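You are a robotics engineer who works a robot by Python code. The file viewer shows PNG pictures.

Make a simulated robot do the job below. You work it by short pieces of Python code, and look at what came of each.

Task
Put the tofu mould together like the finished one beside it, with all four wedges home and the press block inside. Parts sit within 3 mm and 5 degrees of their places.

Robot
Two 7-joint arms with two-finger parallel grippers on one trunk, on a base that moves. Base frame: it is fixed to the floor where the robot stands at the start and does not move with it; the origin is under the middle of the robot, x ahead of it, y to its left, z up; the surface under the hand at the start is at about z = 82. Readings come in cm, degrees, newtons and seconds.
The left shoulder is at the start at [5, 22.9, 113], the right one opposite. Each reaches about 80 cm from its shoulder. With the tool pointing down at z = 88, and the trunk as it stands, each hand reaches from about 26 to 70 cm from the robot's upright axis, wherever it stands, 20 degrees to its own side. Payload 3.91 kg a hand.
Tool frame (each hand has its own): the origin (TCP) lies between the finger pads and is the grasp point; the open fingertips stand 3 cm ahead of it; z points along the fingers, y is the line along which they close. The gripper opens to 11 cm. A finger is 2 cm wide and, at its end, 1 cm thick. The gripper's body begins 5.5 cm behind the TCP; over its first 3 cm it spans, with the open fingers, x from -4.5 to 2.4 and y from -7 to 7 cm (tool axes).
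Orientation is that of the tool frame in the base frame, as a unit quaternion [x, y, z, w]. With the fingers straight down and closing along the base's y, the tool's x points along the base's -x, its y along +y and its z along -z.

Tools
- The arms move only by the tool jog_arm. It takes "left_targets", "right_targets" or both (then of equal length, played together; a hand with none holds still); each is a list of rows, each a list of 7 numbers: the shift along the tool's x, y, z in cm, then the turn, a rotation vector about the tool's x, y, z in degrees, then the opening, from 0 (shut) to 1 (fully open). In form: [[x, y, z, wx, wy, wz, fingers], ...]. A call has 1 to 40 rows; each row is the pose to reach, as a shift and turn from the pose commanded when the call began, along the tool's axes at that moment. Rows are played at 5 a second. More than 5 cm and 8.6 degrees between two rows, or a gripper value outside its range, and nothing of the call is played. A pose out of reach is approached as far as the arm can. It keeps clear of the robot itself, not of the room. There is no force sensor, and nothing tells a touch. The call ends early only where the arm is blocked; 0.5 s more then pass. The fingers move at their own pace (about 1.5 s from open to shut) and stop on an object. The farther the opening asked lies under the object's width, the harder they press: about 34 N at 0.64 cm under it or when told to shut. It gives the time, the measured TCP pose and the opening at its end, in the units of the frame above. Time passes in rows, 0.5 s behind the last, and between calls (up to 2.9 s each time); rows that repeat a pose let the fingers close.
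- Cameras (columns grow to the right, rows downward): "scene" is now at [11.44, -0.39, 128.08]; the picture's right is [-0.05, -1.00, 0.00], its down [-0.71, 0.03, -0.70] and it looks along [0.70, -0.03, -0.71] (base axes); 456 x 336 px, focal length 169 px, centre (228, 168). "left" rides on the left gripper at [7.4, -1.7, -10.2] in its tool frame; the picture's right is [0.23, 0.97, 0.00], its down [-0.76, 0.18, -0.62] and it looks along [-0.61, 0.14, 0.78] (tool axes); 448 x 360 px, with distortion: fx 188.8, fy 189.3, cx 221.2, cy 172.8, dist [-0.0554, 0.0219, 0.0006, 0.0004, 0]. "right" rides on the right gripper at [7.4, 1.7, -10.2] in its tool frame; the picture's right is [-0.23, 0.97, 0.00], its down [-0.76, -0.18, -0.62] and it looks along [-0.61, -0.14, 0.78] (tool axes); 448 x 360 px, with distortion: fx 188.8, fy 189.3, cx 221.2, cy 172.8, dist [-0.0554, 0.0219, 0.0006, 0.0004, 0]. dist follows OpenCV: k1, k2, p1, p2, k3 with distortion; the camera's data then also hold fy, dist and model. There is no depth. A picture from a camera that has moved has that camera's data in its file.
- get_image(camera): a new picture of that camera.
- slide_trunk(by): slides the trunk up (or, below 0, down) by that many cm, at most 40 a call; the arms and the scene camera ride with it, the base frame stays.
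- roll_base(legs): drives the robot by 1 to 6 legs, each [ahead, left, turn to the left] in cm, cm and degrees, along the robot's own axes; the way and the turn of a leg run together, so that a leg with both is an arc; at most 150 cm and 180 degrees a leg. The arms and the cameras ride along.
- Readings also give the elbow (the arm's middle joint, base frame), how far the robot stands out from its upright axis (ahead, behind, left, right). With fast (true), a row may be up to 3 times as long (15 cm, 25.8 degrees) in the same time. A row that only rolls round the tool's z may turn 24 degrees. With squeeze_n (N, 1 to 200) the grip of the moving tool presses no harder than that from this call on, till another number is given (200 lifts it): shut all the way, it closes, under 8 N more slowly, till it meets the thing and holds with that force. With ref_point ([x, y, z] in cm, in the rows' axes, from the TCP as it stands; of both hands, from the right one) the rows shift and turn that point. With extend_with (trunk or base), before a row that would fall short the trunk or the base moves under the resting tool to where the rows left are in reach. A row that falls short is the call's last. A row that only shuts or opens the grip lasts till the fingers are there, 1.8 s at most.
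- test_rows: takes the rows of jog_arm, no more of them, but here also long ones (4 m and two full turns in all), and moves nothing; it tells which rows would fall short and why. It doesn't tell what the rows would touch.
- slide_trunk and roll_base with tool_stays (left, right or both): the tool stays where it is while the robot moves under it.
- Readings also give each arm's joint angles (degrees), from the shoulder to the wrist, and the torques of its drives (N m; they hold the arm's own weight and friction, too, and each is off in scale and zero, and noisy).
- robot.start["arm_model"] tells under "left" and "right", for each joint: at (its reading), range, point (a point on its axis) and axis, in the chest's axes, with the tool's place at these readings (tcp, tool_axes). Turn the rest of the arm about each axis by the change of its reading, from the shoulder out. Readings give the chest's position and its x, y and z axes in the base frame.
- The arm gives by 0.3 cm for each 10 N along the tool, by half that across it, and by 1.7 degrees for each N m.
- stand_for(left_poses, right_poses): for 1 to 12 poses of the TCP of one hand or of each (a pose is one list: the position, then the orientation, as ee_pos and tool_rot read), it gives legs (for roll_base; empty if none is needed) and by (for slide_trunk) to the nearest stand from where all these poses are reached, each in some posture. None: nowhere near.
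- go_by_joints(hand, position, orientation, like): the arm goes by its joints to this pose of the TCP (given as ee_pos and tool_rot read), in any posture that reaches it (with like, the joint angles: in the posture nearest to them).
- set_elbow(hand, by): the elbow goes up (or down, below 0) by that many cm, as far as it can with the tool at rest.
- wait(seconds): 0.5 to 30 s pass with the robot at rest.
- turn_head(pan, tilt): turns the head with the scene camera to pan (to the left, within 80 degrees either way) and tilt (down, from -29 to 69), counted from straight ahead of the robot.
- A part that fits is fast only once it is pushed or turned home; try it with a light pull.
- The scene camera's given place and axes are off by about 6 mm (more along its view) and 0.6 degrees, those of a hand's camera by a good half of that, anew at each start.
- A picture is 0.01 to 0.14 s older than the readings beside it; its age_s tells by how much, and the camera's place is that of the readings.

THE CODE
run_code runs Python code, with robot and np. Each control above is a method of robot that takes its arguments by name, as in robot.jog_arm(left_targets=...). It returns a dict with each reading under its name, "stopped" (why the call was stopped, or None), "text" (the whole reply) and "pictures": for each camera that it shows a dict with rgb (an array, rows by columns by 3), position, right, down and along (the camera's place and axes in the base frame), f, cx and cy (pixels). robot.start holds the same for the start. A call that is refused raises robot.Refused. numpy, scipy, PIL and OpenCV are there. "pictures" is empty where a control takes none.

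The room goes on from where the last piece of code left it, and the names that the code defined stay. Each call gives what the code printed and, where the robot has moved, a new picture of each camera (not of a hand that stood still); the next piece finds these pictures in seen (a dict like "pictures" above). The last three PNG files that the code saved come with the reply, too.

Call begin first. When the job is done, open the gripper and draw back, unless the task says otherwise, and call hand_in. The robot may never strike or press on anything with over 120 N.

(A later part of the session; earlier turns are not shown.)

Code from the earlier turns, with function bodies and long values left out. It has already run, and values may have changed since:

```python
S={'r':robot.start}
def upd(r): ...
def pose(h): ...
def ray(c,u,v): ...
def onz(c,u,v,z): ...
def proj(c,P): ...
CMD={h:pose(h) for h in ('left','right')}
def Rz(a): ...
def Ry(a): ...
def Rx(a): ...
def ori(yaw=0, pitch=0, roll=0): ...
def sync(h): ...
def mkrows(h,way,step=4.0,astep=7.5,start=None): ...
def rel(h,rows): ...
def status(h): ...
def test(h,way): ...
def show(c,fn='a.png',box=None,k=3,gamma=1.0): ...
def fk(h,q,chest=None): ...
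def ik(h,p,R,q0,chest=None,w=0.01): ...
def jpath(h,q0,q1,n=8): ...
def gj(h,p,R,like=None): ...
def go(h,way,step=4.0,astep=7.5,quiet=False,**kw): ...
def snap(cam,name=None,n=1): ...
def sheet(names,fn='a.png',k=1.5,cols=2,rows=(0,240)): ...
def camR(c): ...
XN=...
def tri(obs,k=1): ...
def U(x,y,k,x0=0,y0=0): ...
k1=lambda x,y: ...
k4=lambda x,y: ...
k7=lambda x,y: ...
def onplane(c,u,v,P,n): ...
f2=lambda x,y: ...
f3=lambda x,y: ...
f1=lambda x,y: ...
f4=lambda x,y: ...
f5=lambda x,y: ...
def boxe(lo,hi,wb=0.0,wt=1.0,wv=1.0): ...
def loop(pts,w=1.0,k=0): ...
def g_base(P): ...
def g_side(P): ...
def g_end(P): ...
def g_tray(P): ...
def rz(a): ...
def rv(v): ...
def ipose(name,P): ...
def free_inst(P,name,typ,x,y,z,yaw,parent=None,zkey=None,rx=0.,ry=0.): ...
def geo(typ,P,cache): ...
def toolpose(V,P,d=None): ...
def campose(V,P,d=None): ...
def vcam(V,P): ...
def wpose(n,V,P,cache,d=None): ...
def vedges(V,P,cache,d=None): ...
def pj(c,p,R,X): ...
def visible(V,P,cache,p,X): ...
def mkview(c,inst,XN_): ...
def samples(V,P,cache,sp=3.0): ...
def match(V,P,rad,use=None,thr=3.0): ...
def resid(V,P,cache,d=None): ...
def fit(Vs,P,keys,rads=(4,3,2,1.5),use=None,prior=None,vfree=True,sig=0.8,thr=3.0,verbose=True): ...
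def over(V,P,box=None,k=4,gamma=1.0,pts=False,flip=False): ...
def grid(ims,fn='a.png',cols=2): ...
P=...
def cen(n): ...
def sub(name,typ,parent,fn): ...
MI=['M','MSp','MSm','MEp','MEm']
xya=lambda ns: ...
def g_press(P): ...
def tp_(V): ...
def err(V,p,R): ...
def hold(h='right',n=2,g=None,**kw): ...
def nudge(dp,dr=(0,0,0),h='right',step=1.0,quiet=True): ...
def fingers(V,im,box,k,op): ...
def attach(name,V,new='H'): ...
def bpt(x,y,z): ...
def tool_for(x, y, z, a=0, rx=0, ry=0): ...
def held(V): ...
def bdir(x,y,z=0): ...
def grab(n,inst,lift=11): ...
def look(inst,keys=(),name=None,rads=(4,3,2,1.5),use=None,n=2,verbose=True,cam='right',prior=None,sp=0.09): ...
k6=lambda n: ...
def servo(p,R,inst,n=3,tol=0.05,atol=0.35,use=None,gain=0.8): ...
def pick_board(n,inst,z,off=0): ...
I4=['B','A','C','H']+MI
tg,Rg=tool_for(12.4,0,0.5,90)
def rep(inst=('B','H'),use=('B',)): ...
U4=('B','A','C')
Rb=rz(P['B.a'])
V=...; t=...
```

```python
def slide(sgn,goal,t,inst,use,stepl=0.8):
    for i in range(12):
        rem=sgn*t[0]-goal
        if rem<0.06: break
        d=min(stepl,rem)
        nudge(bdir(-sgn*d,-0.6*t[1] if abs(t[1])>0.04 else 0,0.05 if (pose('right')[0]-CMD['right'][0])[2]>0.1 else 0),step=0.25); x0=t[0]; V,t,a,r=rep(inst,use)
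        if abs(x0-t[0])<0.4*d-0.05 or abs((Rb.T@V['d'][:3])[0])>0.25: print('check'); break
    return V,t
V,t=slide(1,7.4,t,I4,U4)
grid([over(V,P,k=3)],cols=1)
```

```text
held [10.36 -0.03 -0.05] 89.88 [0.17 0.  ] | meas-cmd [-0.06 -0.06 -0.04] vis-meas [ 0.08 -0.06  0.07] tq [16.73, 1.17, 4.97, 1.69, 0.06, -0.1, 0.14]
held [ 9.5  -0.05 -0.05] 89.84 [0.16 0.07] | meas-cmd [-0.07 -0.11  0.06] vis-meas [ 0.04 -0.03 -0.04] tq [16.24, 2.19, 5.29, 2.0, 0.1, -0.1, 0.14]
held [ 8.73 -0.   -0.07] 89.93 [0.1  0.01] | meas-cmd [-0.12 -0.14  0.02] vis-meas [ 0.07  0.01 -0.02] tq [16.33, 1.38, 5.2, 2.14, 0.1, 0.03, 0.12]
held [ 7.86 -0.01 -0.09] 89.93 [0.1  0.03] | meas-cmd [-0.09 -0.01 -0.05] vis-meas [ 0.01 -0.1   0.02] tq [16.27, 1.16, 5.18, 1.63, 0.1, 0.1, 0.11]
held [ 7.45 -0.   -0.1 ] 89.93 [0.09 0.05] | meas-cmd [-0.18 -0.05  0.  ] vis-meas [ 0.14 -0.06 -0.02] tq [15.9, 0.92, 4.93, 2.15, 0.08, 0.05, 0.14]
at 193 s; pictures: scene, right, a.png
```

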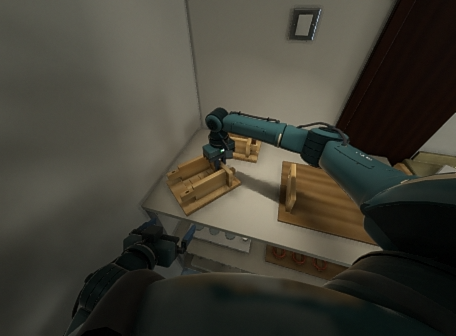

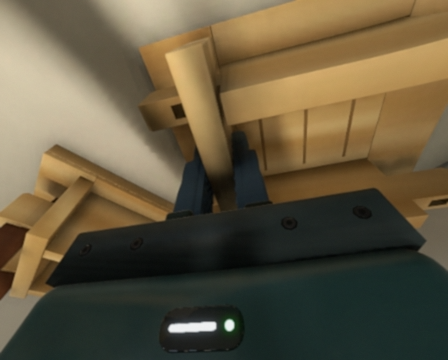

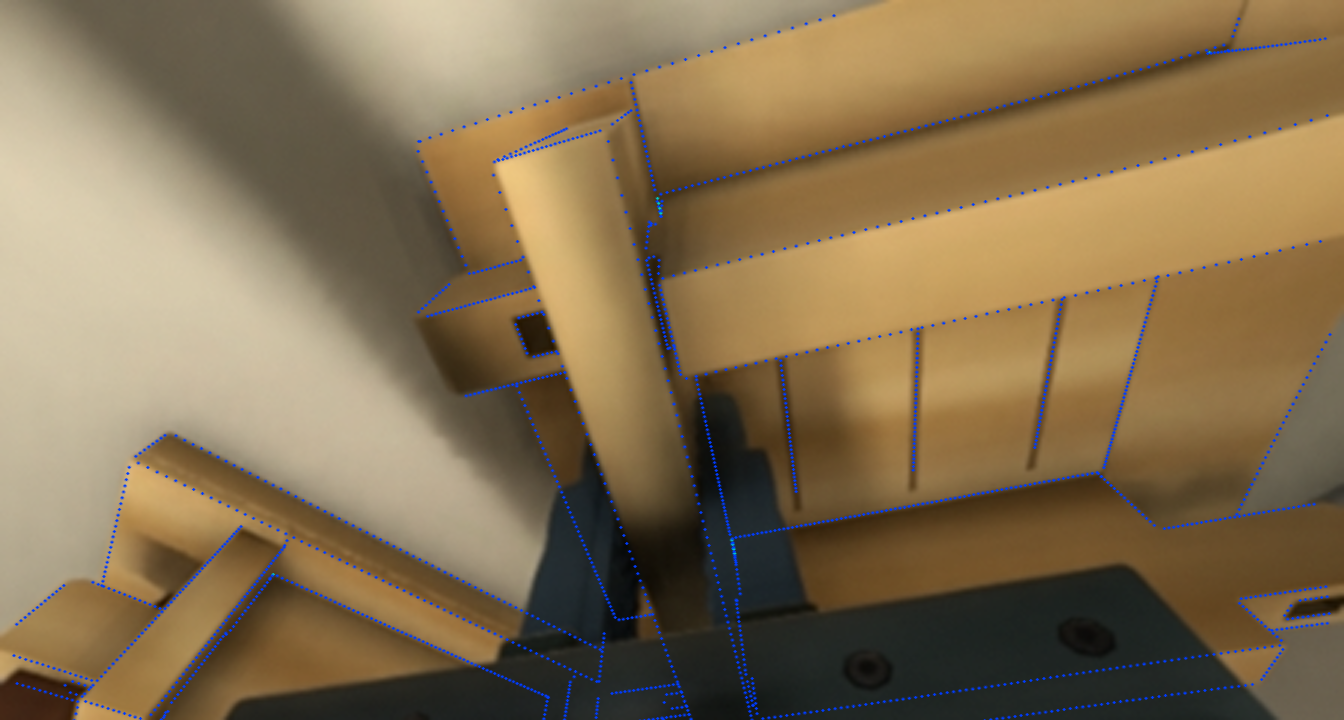

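```python
nudge(bdir(-0.2,0,0),step=0.15); V,t,a,r=rep(I4,U4)
nudge(bdir(-0.1,0,0),step=0.15); V,t,a,r=rep(I4,U4)
grid([over(V,P,box=(120,20,340,180),k=5)],cols=1)
show(V['c'],'b.png',box=(120,20,340,180),k=5)
```

```text
held [ 7.29 -0.03 -0.07] 89.83 [0.03 0.04] | meas-cmd [-0.12 -0.22  0.02] vis-meas [ 0.1   0.06 -0.03] tq [16.06, 0.23, 4.88, 2.11, 0.38, -0.05, 0.09]
held [ 7.28 -0.03 -0.09] 89.88 [-0.07  0.04] | meas-cmd [-0.03 -0.19  0.01] vis-meas [ 0.09  0.04 -0.04] tq [16.45, -0.3, 4.82, 2.16, 0.48, 0.29, 0.07]
at 194 s; pictures: scene, a.png, b.png
```

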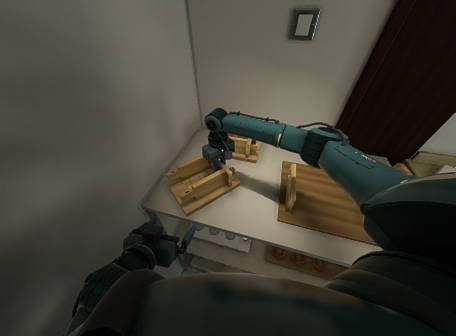

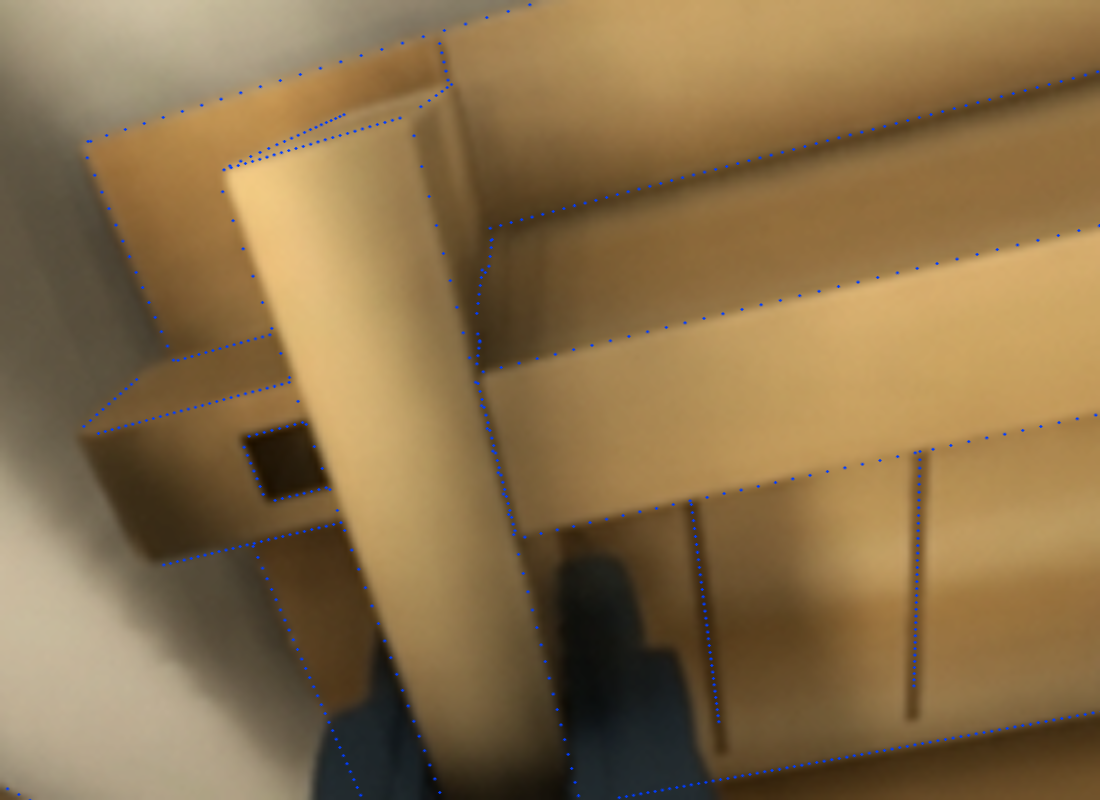

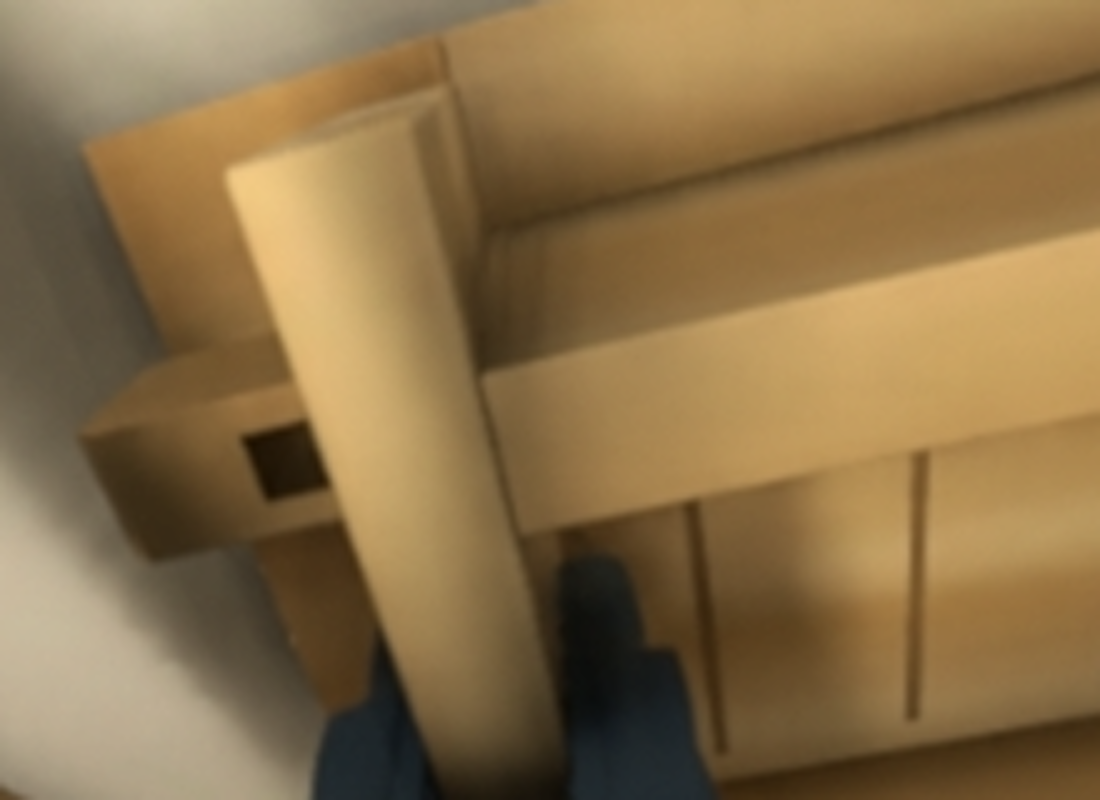

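```python
nudge(bdir(0.08,-0.08,0),step=0.15)
hold(n=1,g=0.2); hold(n=1,g=0.4); hold(n=2)
p,R=CMD['right']
go('right',[(p+[0,0,9.5],None,None,2),(None,None)])
free_inst(P,'D','end',7.3,0,-0.08,90,parent='B')
V=look(['B','A','C','D']+MI,k6('D'),use=['B','A','C','D'],prior={'D.rx':(0,0.3),'D.ry':(0,0.3),'D.z':(-0.08,0.05)})
grid([over(V,P,k=3)],cols=1)
go('right',[([59,0,101],ori(15),0.36,4),([57.5,-8,101],ori(-5.7),None,4)])
V=pick_board('E1',['E1','R']+MI,89.2,-1.5)
grid([over(V,P,k=3)],'b.png',cols=1)
```

```text
right t 198.4 p [62.05 19.03 99.68] dp [-0.18 -0.2   0.  ] dr [ 0.11 -0.06 -0.1 ] open 4.36 elb [52.67, -9.09, 114.15] out [60.2, 29.5, 39.7, 45.2] q [76.0, 32.5, -69.6, 76.1, 75.4, -99.3, 28.6] stop None
n 675 med|r| 0.17 D.x=7.261(0.04) D.y=-0.023(0.05) D.z=-0.083(0.05) D.a=89.718(0.15) D.rx=0.004(0.30) D.ry=-0.062(0.29)
right t 200.5 p [ 57.53  -7.87 100.9 ] dp [ 0.03  0.13 -0.1 ] dr [0.24 0.22 0.08] open 3.96 elb [43.38, -34.25, 118.64] out [43.2, 29.5, 39.6, 59.9] q [62.0, 84.9, -61.0, 116.5, 88.7, -92.0, 71.6] stop None
right t 201.2 p [57.29 -7.74 96.32] dp [-0.17  0.07 -0.18] dr [0.02 0.46 0.22] open 3.96 elb [43.73, -34.44, 118.03] out [43.2, 29.5, 39.6, 59.8] q [57.0, 84.1, -64.2, 116.0, 84.4, -85.1, 71.8] stop None
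n 346 med|r| 0.11 E1.x=58.945(0.03) E1.y=-7.962(0.02) E1.a=-5.694(0.08)
hover err [-0.09 -0.02 -0.13] [0.03 0.39 0.29]
right t 202.4 p [57.58 -7.84 89.22] dp [ 0.03 -0.05  0.02] dr [0.24 0.22 0.22] open 3.96 elb [43.84, -33.41, 116.31] out [43.2, 29.5, 39.6, 59.5] q [49.7, 80.8, -68.7, 111.9, 77.5, -75.2, 71.9] stop None
  err [ 0.05 -0.02 -0.02] [0.11 0.34 0.27] meas [ 0.12 -0.03  0.02] n 239
  err [-0.09 -0.01 -0.01] [ 0.16 -0.19 -0.14] meas [-0.17 -0.02  0.04] n 265
at 203 s; pictures: scene, right, a.png, b.png
```

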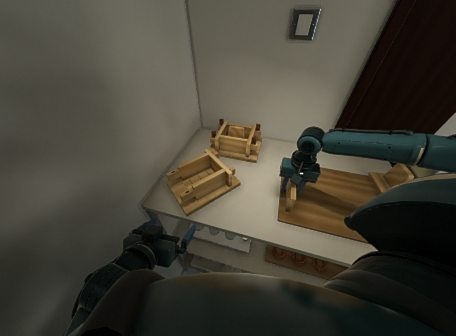

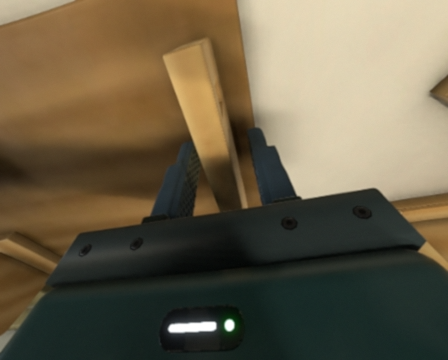

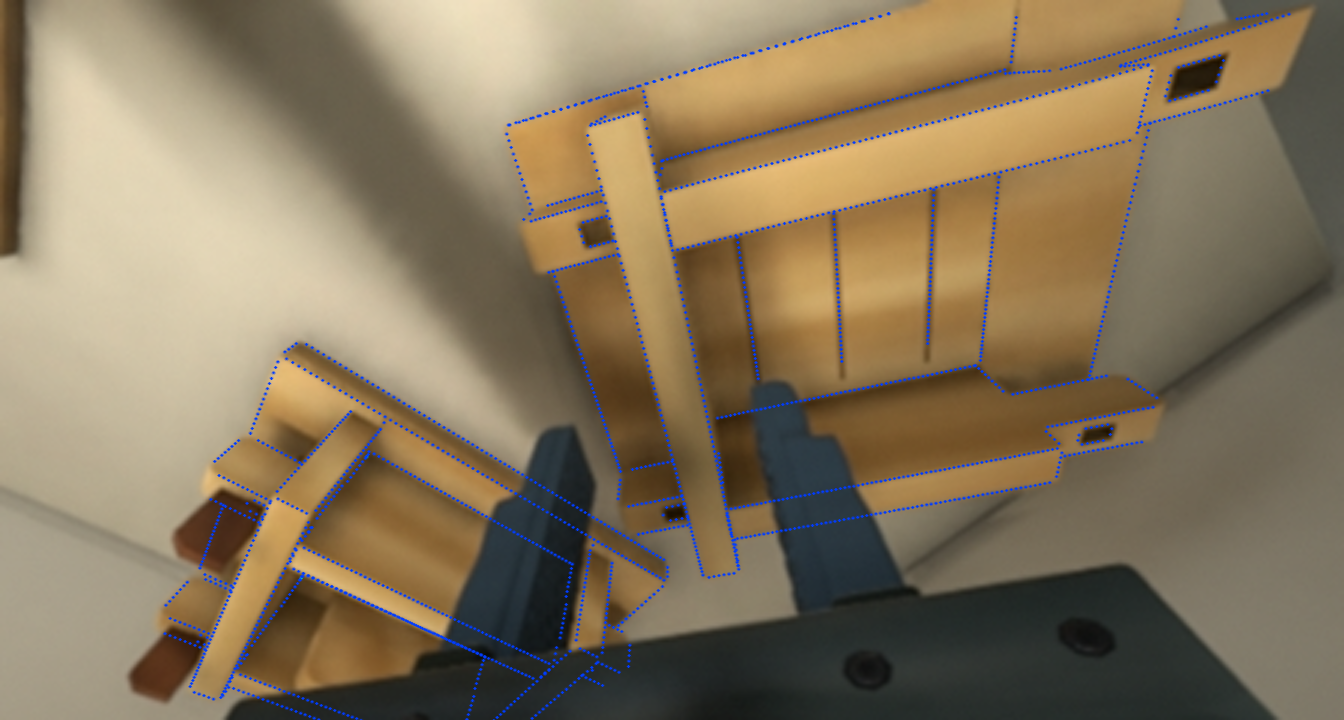

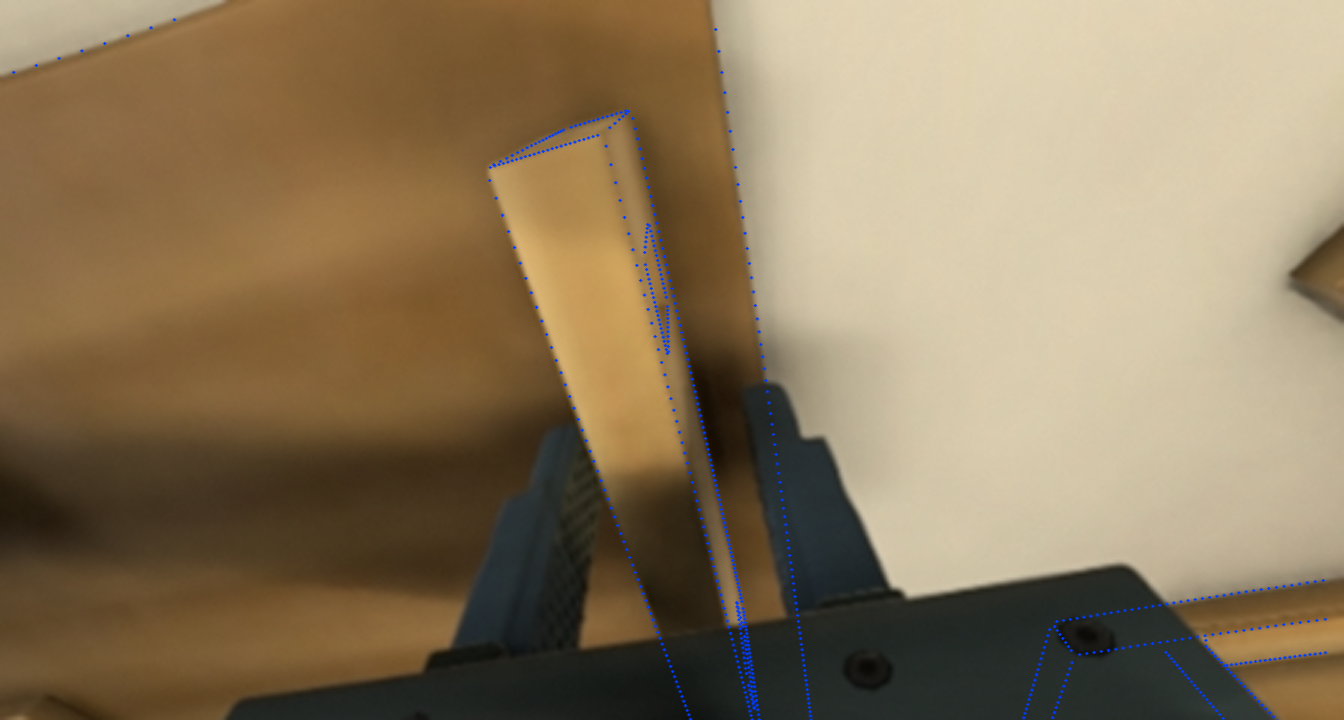

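```python
V1,V2,z0=grab('E1',['E1','R']+MI,lift=11.7)
grid([over(V2,P,k=3,pts=True)],cols=1)
P.update({'H.y':0.03,'H.z':z0,'H.a':0.0,'H.rx':0.03})
I5=['B','A','C','D','H']; U5=('B','A','C','D')
tg,Rg=tool_for(-12.6,0,1.0,90); print(tg)
test('right',[([55,12,101],ori(25)),([tg[0],tg[1],100.7],Rg),(tg,Rg)])
go('right',[([55,12,101],ori(25),None,3),([tg[0],tg[1],100.7],Rg,None,3),(None,None)])
V,t,a,r=rep(I5,U5)
grid([over(V,P,k=3)],'b.png',cols=1)
```

```text
right t 205.0 p [57.29 -7.84 89.24] dp [-0.22 -0.07  0.02] dr [ 0.22 -0.04 -0.08] open 1.57 elb [44.11, -33.86, 116.62] out [43.2, 29.5, 39.6, 59.5] q [49.6, 81.2, -68.8, 112.7, 77.0, -74.7, 73.0] stop None
n 94 med|r| 0.09 
in hand [ 1.61  0.02 -5.93] 0.23986633037022692 [-0.2   0.24  0.  ]
z from reading -6.012657122339917
right t 207.0 p [ 57.33  -7.69 100.87] dp [-0.18  0.08 -0.05] dr [ 0.22 -0.04 -0.08] open 1.57 elb [43.16, -34.35, 118.7] out [43.2, 29.5, 39.6, 59.9] q [59.4, 84.7, -58.3, 117.1, 88.1, -92.1, 72.4] stop None
n 463 med|r| 0.13 H.x=1.599(0.02) H.y=0.062(0.02) H.z=-6.059(0.06) H.a=0.138(0.15) H.rx=0.129(0.17) H.ry=0.266(0.14)
[47.69 32.81 91.06]
every row is in reach
right t 210.5 p [ 47.49  32.78 100.88] dp [-0.2  -0.03  0.18] dr [0.28 0.02 0.07] open 1.57 elb [49.02, 2.98, 115.13] out [56.0, 29.5, 39.6, 32.8] q [79.1, 9.2, -73.7, 74.0, 75.1, -100.2, 50.1] stop None
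held [-12.73  -0.1   10.82] 90.09 [ 0.21 -0.23] | meas-cmd [-0.13 -0.15  0.18] vis-meas [0.02 0.02 0.02] tq [16.03, -0.11, 5.45, 1.97, 0.08, 0.05, 0.15]
at 210 s; pictures: scene, right, a.png, b.png
```

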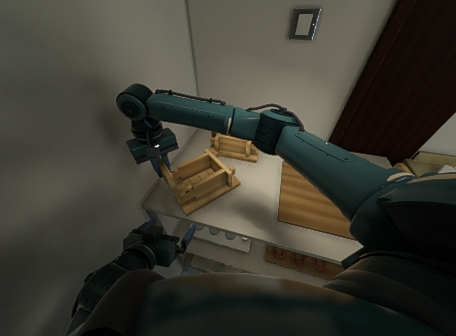

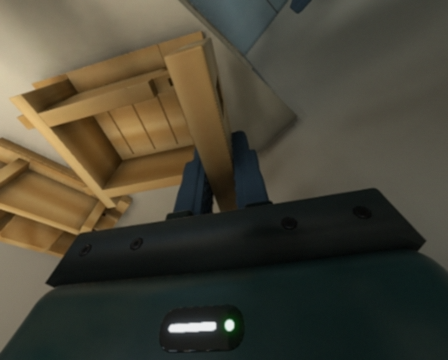

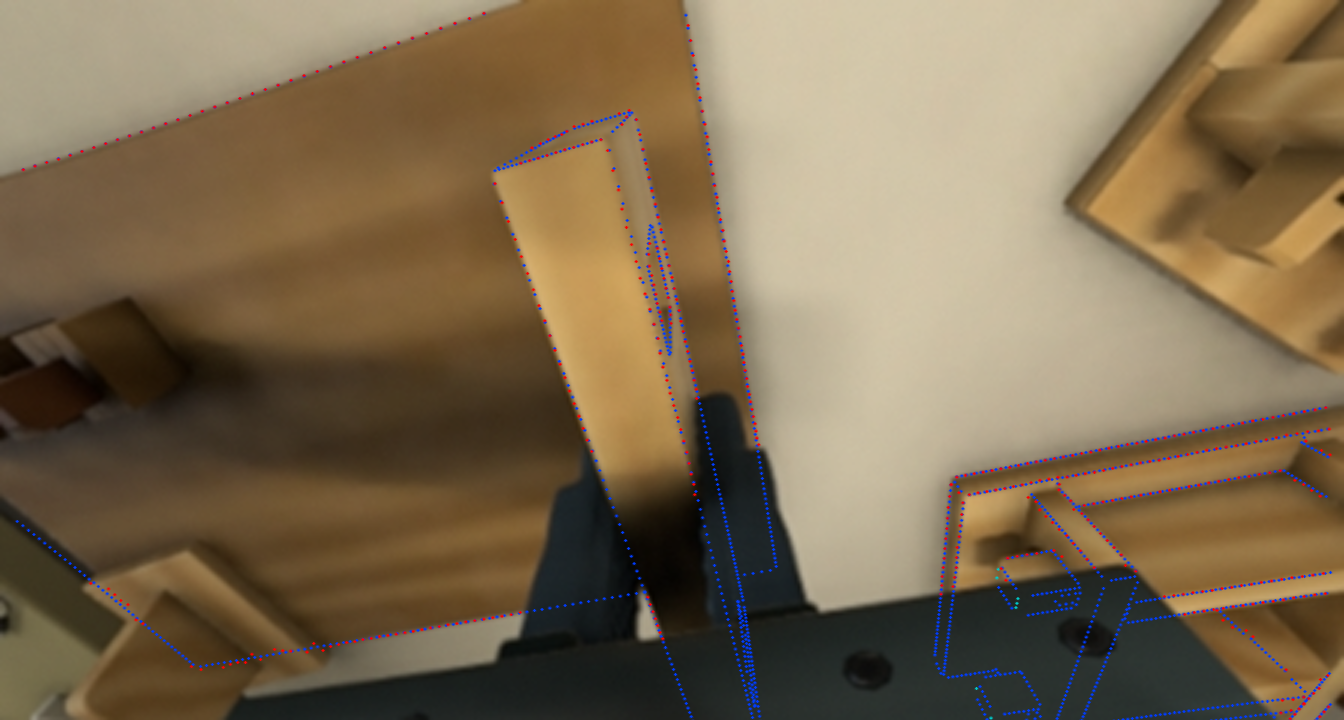

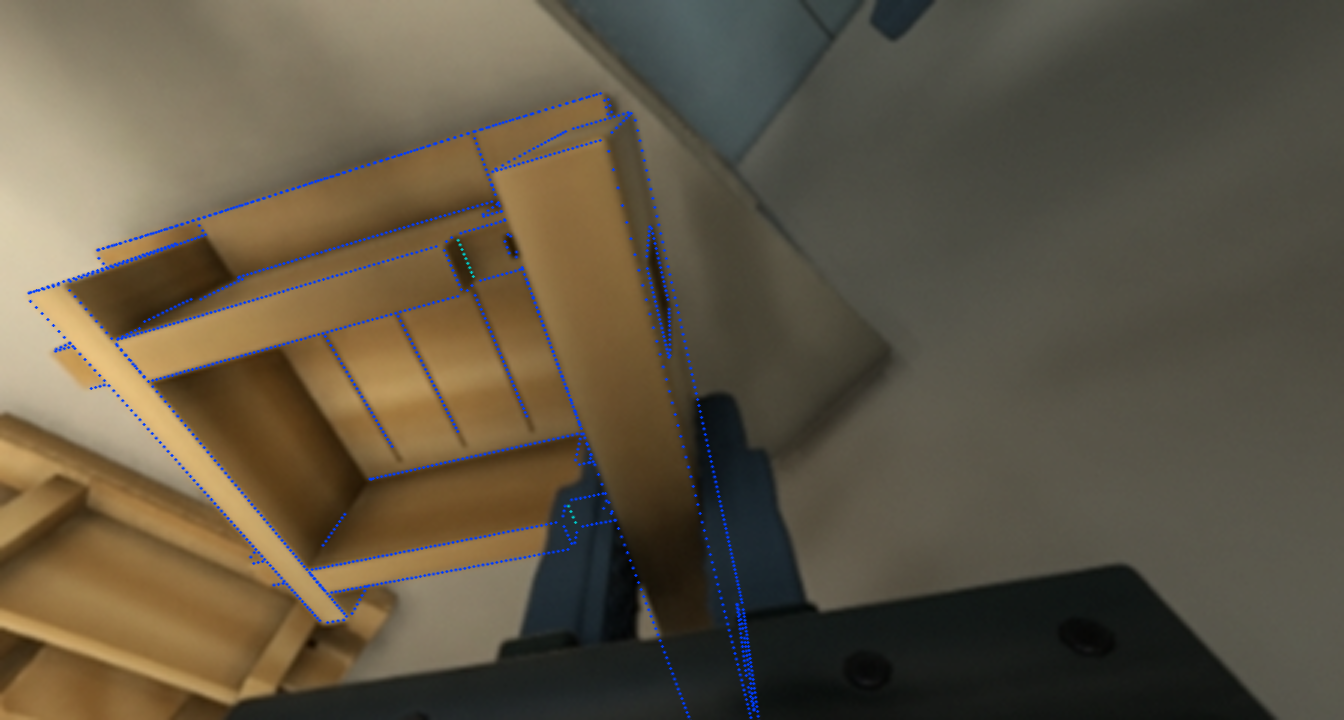

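```python
Q=dict(P); fit([V],Q,['A.x','A.y','A.a','C.x','C.y','C.a'],rads=(2,1.5),use=list(U5))
go('right',[(tg+[0,0,2],Rg,None,1.5),(tg,Rg,None,1),(None,None)])
tg,Rg=tool_for(-12.35,0,0.4,90)
V=servo(tg,Rg,I5,n=3,tol=0.07,use=list(U5)); print(held(V))
V,t,a,r=rep(I5,U5)
nudge(bdir(0.1,-0.6*t[1],-t[2]+0.05),step=0.2); V,t,a,r=rep(I5,U5)
for i in range(2):
    nudge(bdir(0,0,-0.15),step=0.2); V,t,a,r=rep(I5,U5)
grid([over(V,P,k=3)],cols=1)
```

```text
n 517 med|r| 0.13 A.x=0.004(0.11) A.y=5.798(0.03) A.a=0.039(0.33) C.x=-0.073(0.04) C.y=-5.758(0.02) C.a=-0.019(0.15)
right t 212.4 p [47.66 32.73 90.92] dp [-0.03 -0.08 -0.14] dr [ 0.13  0.09 -0.03] open 1.57 elb [47.74, 2.61, 110.4] out [56.1, 29.5, 39.7, 32.3] q [70.7, 8.7, -79.0, 70.0, 69.2, -90.4, 47.6] stop None
  err [-0.23  0.1   0.65] [0.1  0.09 0.05] meas [-0.21  0.1   0.46] n 495
  err [-0.09  0.04  0.18] [0.25 0.13 0.07] meas [-0.01  0.02  0.1 ] n 430
  err [-0.1   0.06  0.05] [0.2  0.11 0.07] meas [-0.14  0.19 -0.04] n 428
  err [ 0.07  0.04 -0.09] [0.12 0.11 0.06] meas [ 0.12 -0.04 -0.16] n 431
(array([-12.35,   0.08,   0.31]), np.float64(90.05794226941718), array([ 0.16, -0.02]))
held [-12.35   0.08   0.31] 90.06 [ 0.16 -0.02] | meas-cmd [ 0.02 -0.06 -0.05] vis-meas [-0.09  0.04  0.07] tq [16.35, -0.54, 5.36, 2.4, 0.17, -0.02, 0.03]
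held [-12.21  -0.06   0.04] 90.02 [ 0.2  -0.04] | meas-cmd [ 0.02 -0.16  0.04] vis-meas [-0.    0.   -0.05] tq [16.92, -1.23, 5.32, 1.85, 0.18, -0.09, 0.07]
held [-12.2   -0.01   0.01] 90.04 [ 0.21 -0.06] | meas-cmd [-0.05 -0.14  0.  ] vis-meas [0.01 0.03 0.1 ] tq [16.09, -1.29, 4.83, 1.97, 0.12, -0.03, 0.09]
held [-12.21  -0.04  -0.05] 90.08 [0.19 0.08] | meas-cmd [-0.05 -0.13  0.13] vis-meas [0.02 0.02 0.07] tq [14.35, -1.25, 4.17, 1.37, 0.21, -0.06, 0.02]
at 216 s; pictures: scene, right, a.png
```

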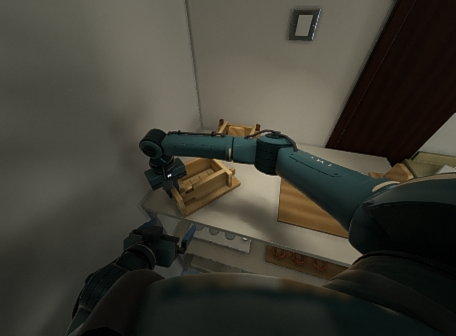

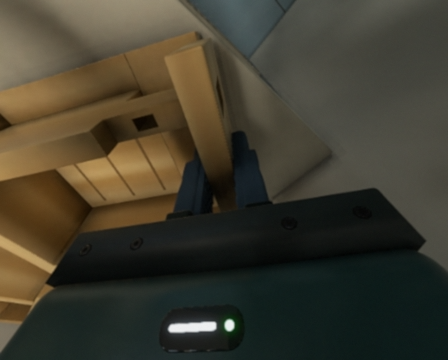

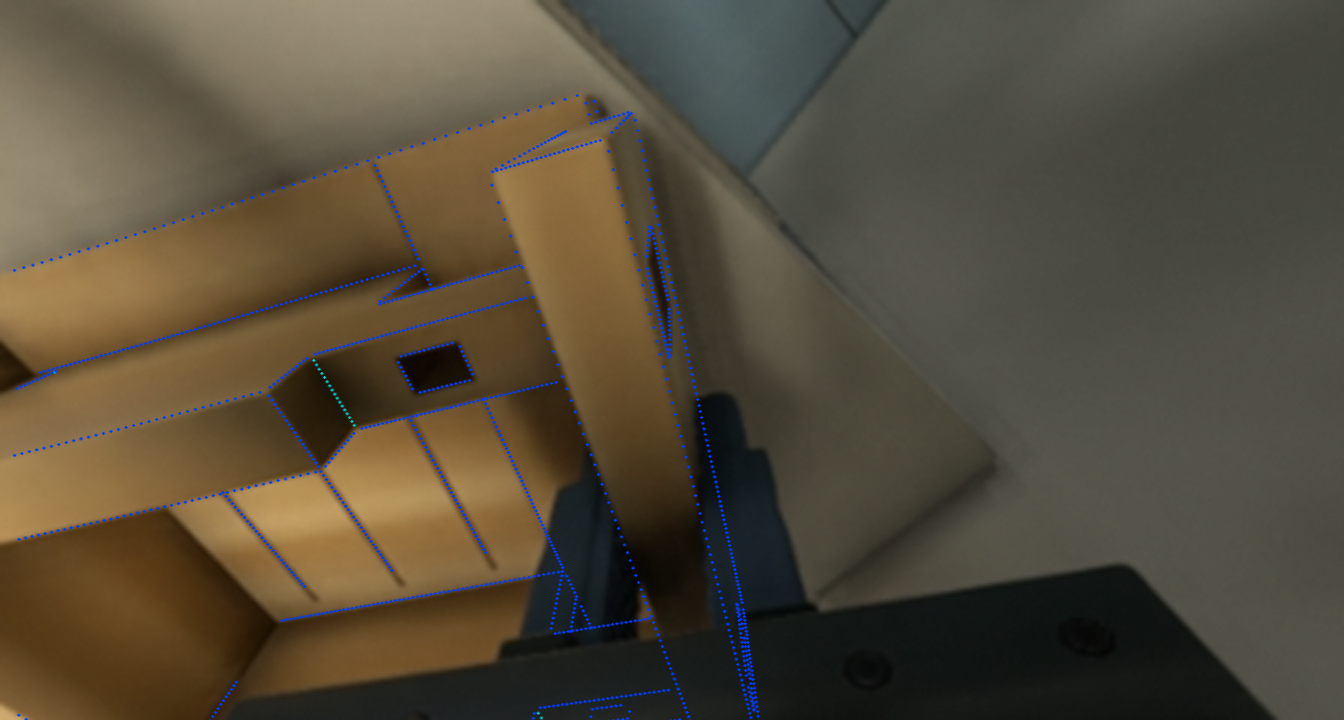

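```python
nudge(bdir(0,0.03,0.17),step=0.2); V,t,a,r=rep(I5,U5)
for i in range(4):
    nudge(bdir(0.3,-0.5*t[1] if abs(t[1])>0.04 else 0,0),step=0.15); x0=t[0]; V,t,a,r=rep(I5,U5)
    lag=(Rb.T@(pose('right')[0]-CMD['right'][0]))[0]
    if abs(lag)>0.28 or abs((Rb.T@V['d'][:3])[0])>0.2: print('check'); break
grid([over(V,P,k=3)],cols=1)
```

```text
held [-12.21  -0.04  -0.04] 90.09 [0.18 0.07] | meas-cmd [-0.06 -0.17 -0.03] vis-meas [0.02 0.02 0.07] tq [15.41, -0.66, 5.02, 2.04, 0.12, 0.07, 0.1]
held [-11.99   0.03  -0.02] 90.0 [0.34 0.08] | meas-cmd [-0.17 -0.07  0.1 ] vis-meas [ 0.08 -0.01 -0.01] tq [16.4, -0.54, 4.58, 1.8, -0.1, -0.03, 0.05]
held [-11.69   0.01  -0.03] 90.03 [ 0.22 -0.03] | meas-cmd [-0.15 -0.07 -0.03] vis-meas [ 0.02 -0.01  0.08] tq [15.66, -1.14, 4.72, 1.67, 0.15, -0.15, 0.06]
held [-11.35   0.02  -0.04] 90.04 [0.26 0.03] | meas-cmd [-0.02 -0.1   0.13] vis-meas [-0.01  0.03 -0.04] tq [15.67, -0.12, 4.83, 2.11, -0.02, -0.09, 0.02]
held [-10.98   0.06  -0.07] 90.01 [0.2  0.08] | meas-cmd [-0.04 -0.09 -0.06] vis-meas [0.04 0.05 0.06] tq [16.11, -0.07, 4.93, 2.36, -0.04, -0.08, 0.15]
at 219 s; pictures: scene, right, a.png
```

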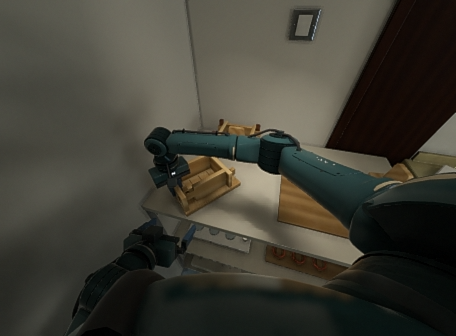

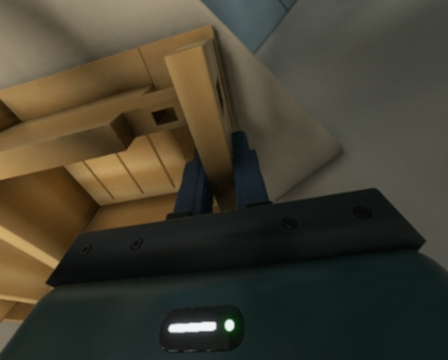

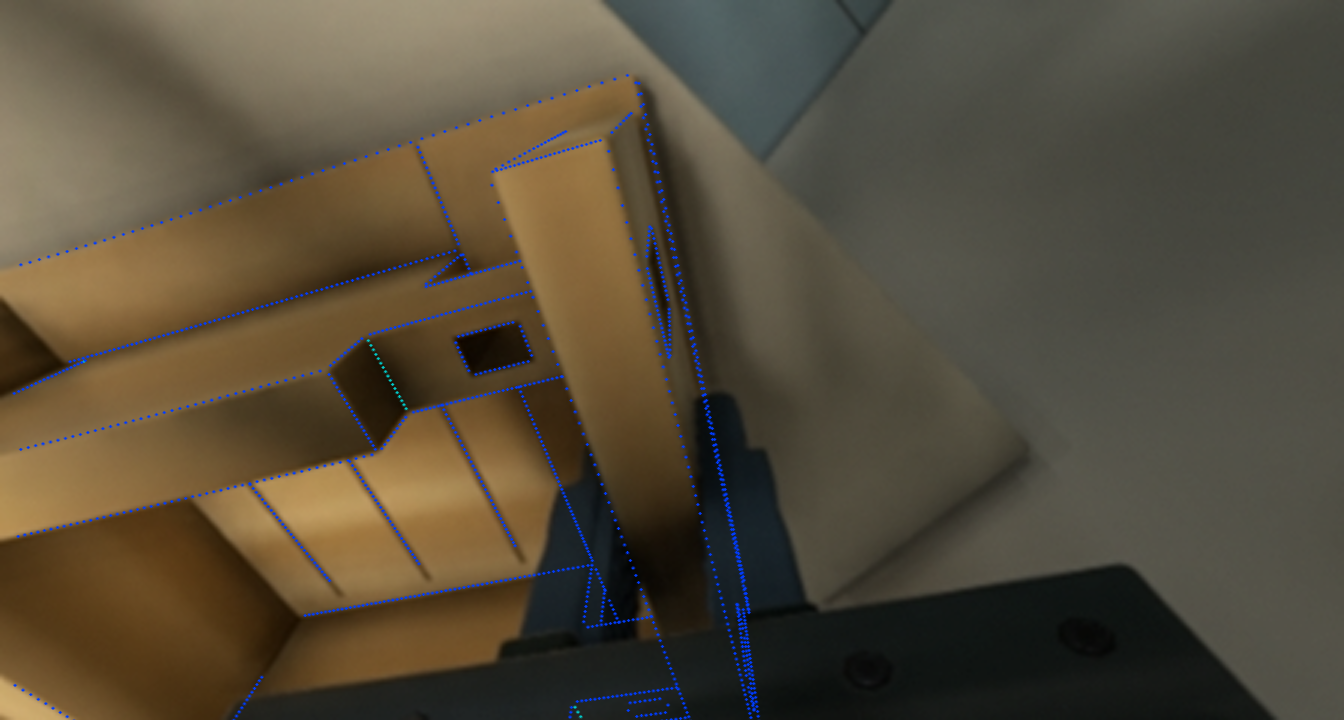

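```python
V,t=slide(-1,7.45,t,I5,U5)
nudge(bdir(-t[0]-7.3,0,0),step=0.15); V,t,a,r=rep(I5,U5)
nudge(bdir(0.1,0,0),step=0.15); V,t,a,r=rep(I5,U5)
grid([over(V,P,k=3)],cols=1)
```

```text
held [-10.21  -0.03  -0.05] 90.01 [0.25 0.08] | meas-cmd [ 0.07 -0.1  -0.02] vis-meas [-0.06  0.02  0.04] tq [15.96, -0.15, 5.11, 1.92, -0.09, 0.03, 0.07]
held [-9.49 -0.04 -0.04] 90.01 [0.24 0.02] | meas-cmd [-0.17 -0.09  0.05] vis-meas [ 0.04 -0.04  0.02] tq [15.52, -0.27, 5.09, 2.25, 0.09, -0.05, 0.07]
held [-8.67  0.03 -0.02] 90.0 [ 0.26 -0.02] | meas-cmd [-0.02 -0.06  0.05] vis-meas [-0.07  0.01  0.03] tq [16.43, -0.33, 5.26, 2.12, 0.06, -0.07, 0.12]
held [-7.91  0.05 -0.04] 90.0 [0.24 0.01] | meas-cmd [-0.17 -0.08 -0.04] vis-meas [0.04 0.05 0.08] tq [15.62, -0.15, 4.77, 2.13, 0.01, -0.1, 0.13]
held [-7.39 -0.   -0.03] 90.02 [0.23 0.  ] | meas-cmd [-0.06 -0.1   0.2 ] vis-meas [-0.03  0.02 -0.1 ] tq [17.04, -0.09, 5.07, 2.31, 0.0, -0.05, 0.1]
held [-7.33  0.01 -0.  ] 90.05 [ 0.2  -0.02] | meas-cmd [-0.15 -0.09  0.21] vis-meas [ 0.03  0.03 -0.08] tq [16.97, -0.92, 5.17, 1.95, 0.1, -0.03, 0.1]
held [-7.29  0.01 -0.03] 90.09 [ 0.23 -0.02] | meas-cmd [-0.13 -0.03  0.06] vis-meas [-0.01 -0.03 -0.01] tq [16.39, 0.46, 5.15, 2.12, -0.14, -0.26, 0.18]
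at 225 s; pictures: scene, right, a.png
```

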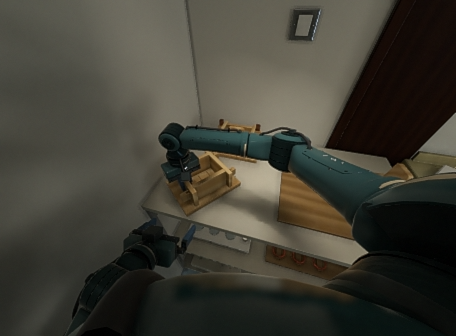

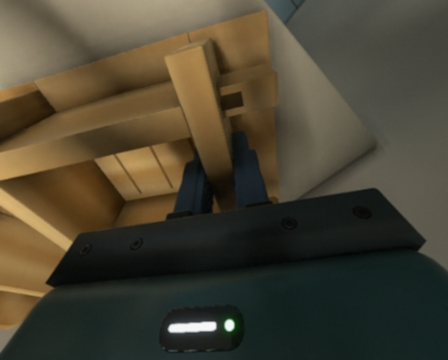

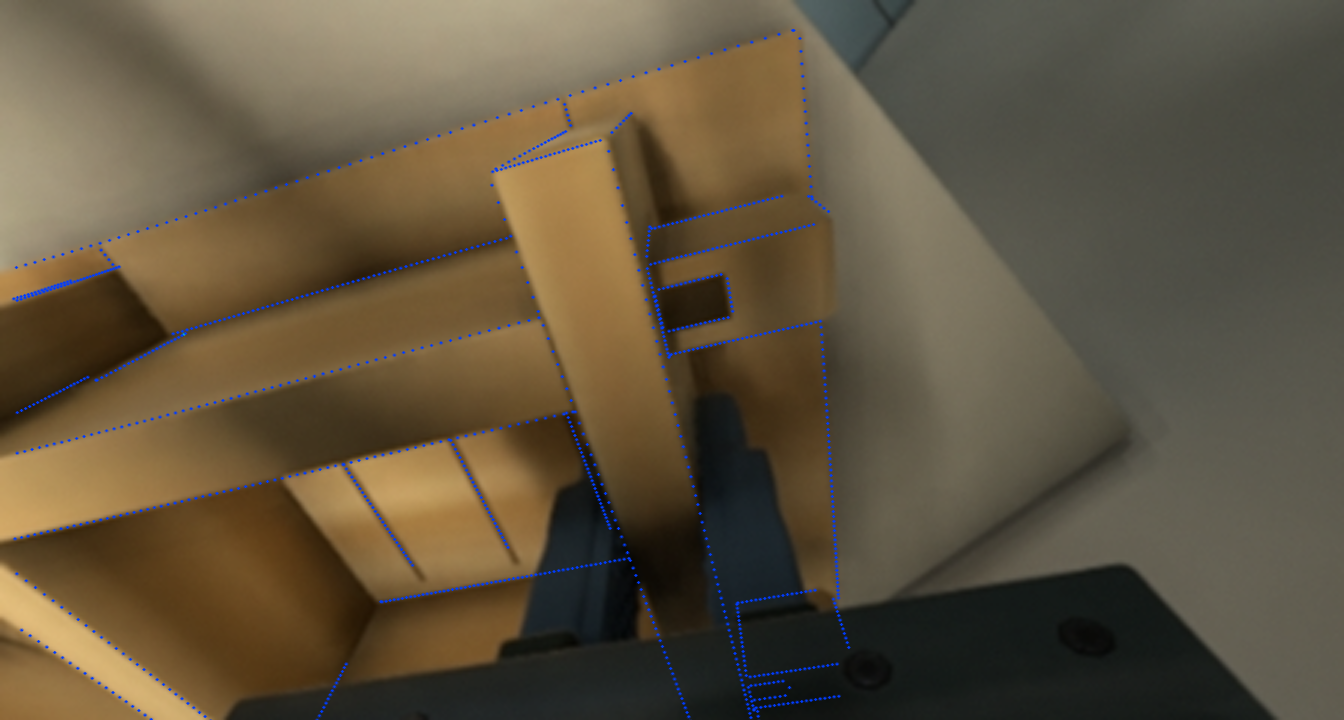

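```python
nudge(bdir(-0.05,0,0),step=0.15)
hold(n=1,g=0.2); hold(n=1,g=0.4); hold(n=2)
p,R=CMD['right']
go('right',[(p+[0,0,10],None,None,2),(None,None,1.0)])
free_inst(P,'F','end',-7.29,0,-0.08,90,parent='B')
BI=['B','A','C','D','F']
VS=[]
for n,p,R in [('c1',[54,21,101],ori(50,0)),('c2',[60,19,101],ori(100,0)),('c3',[55,23,101],ori(0,0))]:
    go('right',[(p,R),(None,None)],quiet=True)
    VS.append(mkview(snap('right',n,2),BI+MI,XN))
PRI={n+s:(0,0.3) for n in 'ACDF' for s in('.rx','.ry')}
fit(VS,P,xya(['B'])+k6('A')+k6('C')+k6('D')+k6('F'),rads=(3,2,1.5),prior=PRI,use=BI+['M','MEp','MEm','MSm'])
grid([over(V,P,box=(70,0,400,220),k=2) for V in VS])
test('right',[([56,-5,102],ori(-30,0)),([55,-26,100],ori(-96,20)),([54,-27,95],ori(-96,40))])
```

```text
right t 230.2 p [ 51.55  29.19 100.03] dp [-0.13  0.09  0.07] dr [-0.1  -0.2  -0.03] open 10.96 elb [50.58, -0.77, 114.34] out [57.1, 29.5, 39.7, 36.9] q [77.5, 16.6, -73.4, 77.1, 74.8, -99.7, 45.7] stop None
n 2153 med|r| 0.18 B.x=57.956(0.02) B.y=25.371(0.02) B.a=-43.554(0.08) A.x=0.046(0.03) A.y=5.876(0.05) A.z=-0.691(0.06) A.a=-0.155(0.20) A.rx=0.120(0.26) A.ry=-0.160(0.24) C.x=-0.039(0.04) C.y=-5.738(0.04) C.z=-0.778(0.07) C.a=-0.069(0.11) C.rx=0.272(0.25) C.ry=-0.200(0.26) D.x=7.312(0.04) D.y=0.040(0.03) D.z=-0.095(0.03) D.a=90.097(0.14) D.rx=0.067(0.27) D.ry=-0.170(0.19) F.x=-7.295(0.04) F.y=0.058(0.04) F.z=-0.104(0.04) F.a=89.761(0.12) F.rx=0.075(0.28) F.ry=-0.327(0.22)
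every row is in reach
at 236 s; pictures: scene, right, a.png
```

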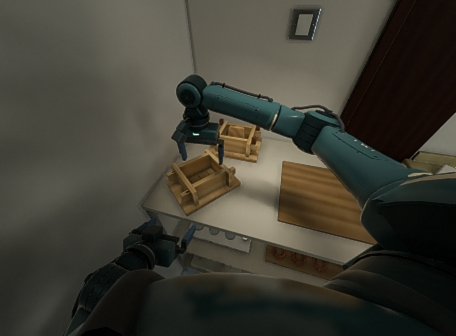

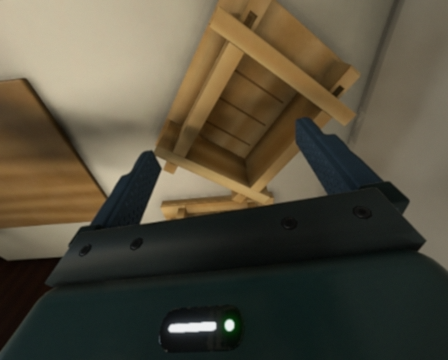

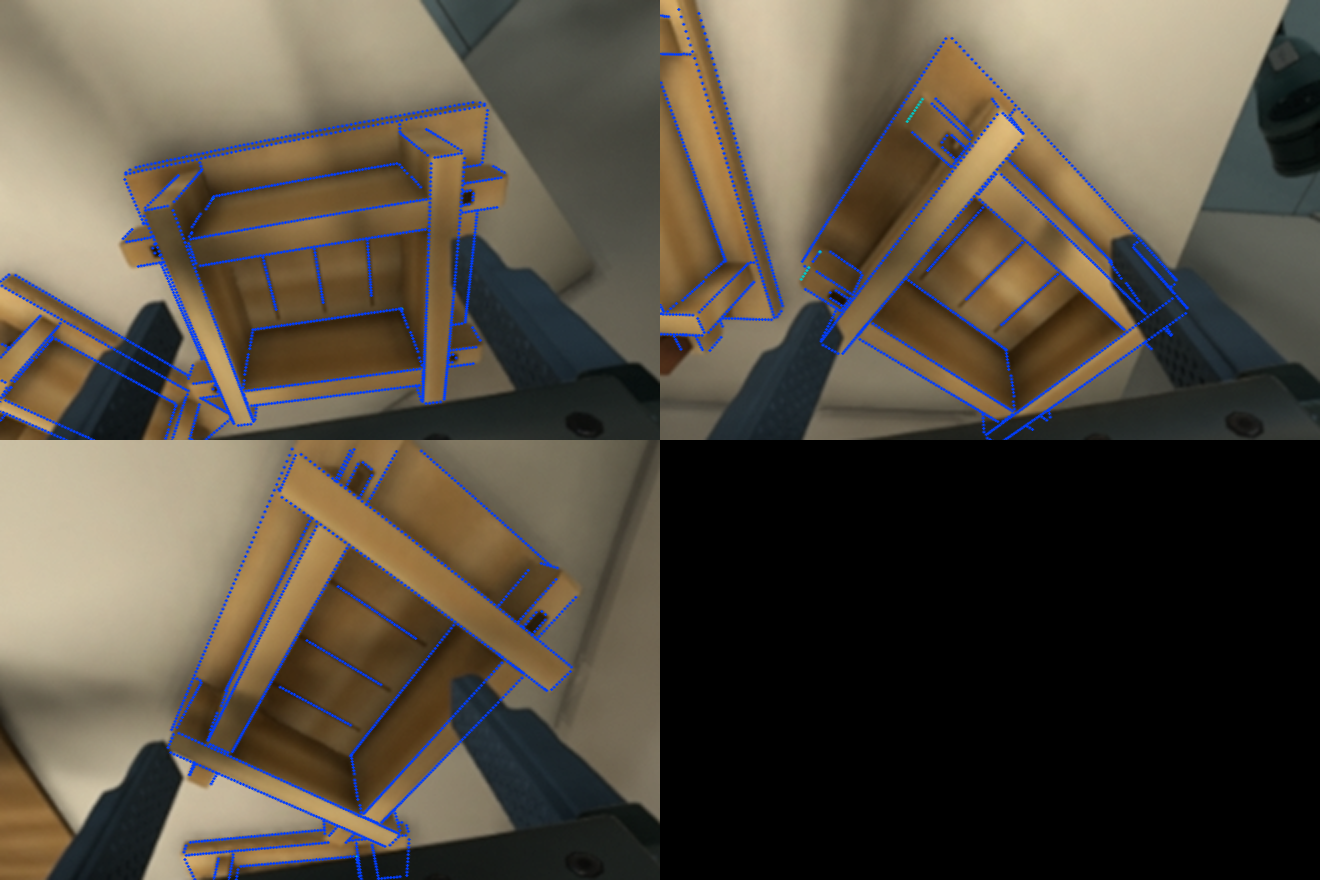

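```python
go('right',[([56,-5,102],ori(-30,0)),([55,-26,101],ori(-96,20))])
go('right',[([53.5,-30,97],ori(-96,30)),(None,None)])
c=snap('right','x1',3); show(c,'a.png',box=(130,20,330,180),k=6,gamma=0.7)
go('right',[([53.5,-30,94],ori(-96,42)),(None,None)])
c=snap('right','x2',3); show(c,'b.png',box=(130,20,330,180),k=6,gamma=0.7)
```

```text
right t 240.6 p [ 54.96 -26.04 100.88] dp [-0.04 -0.04 -0.12] dr [ 0.1  -0.1  -0.16] open 10.96 elb [34.24, -40.12, 125.14] out [43.2, 29.5, 39.6, 58.8] q [57.0, 107.9, -67.2, 119.6, 82.7, -93.7, 145.1] stop None
right t 241.7 p [ 53.59 -29.95  97.07] dp [0.09 0.05 0.07] dr [-0.11  0.14 -0.08] open 10.96 elb [35.05, -40.08, 125.57] out [43.2, 29.5, 39.6, 61.5] q [50.7, 107.8, -73.2, 119.8, 72.9, -91.7, 148.2] stop None
right t 242.5 p [ 53.38 -29.86  93.99] dp [-0.12  0.14 -0.01] dr [-0.01 -0.07 -0.05] open 10.96 elb [38.89, -38.0, 122.52] out [43.2, 29.5, 39.6, 61.8] q [45.5, 98.6, -74.7, 117.6, 63.5, -99.9, 156.0] stop None
at 243 s; pictures: scene, right, a.png, b.png
```

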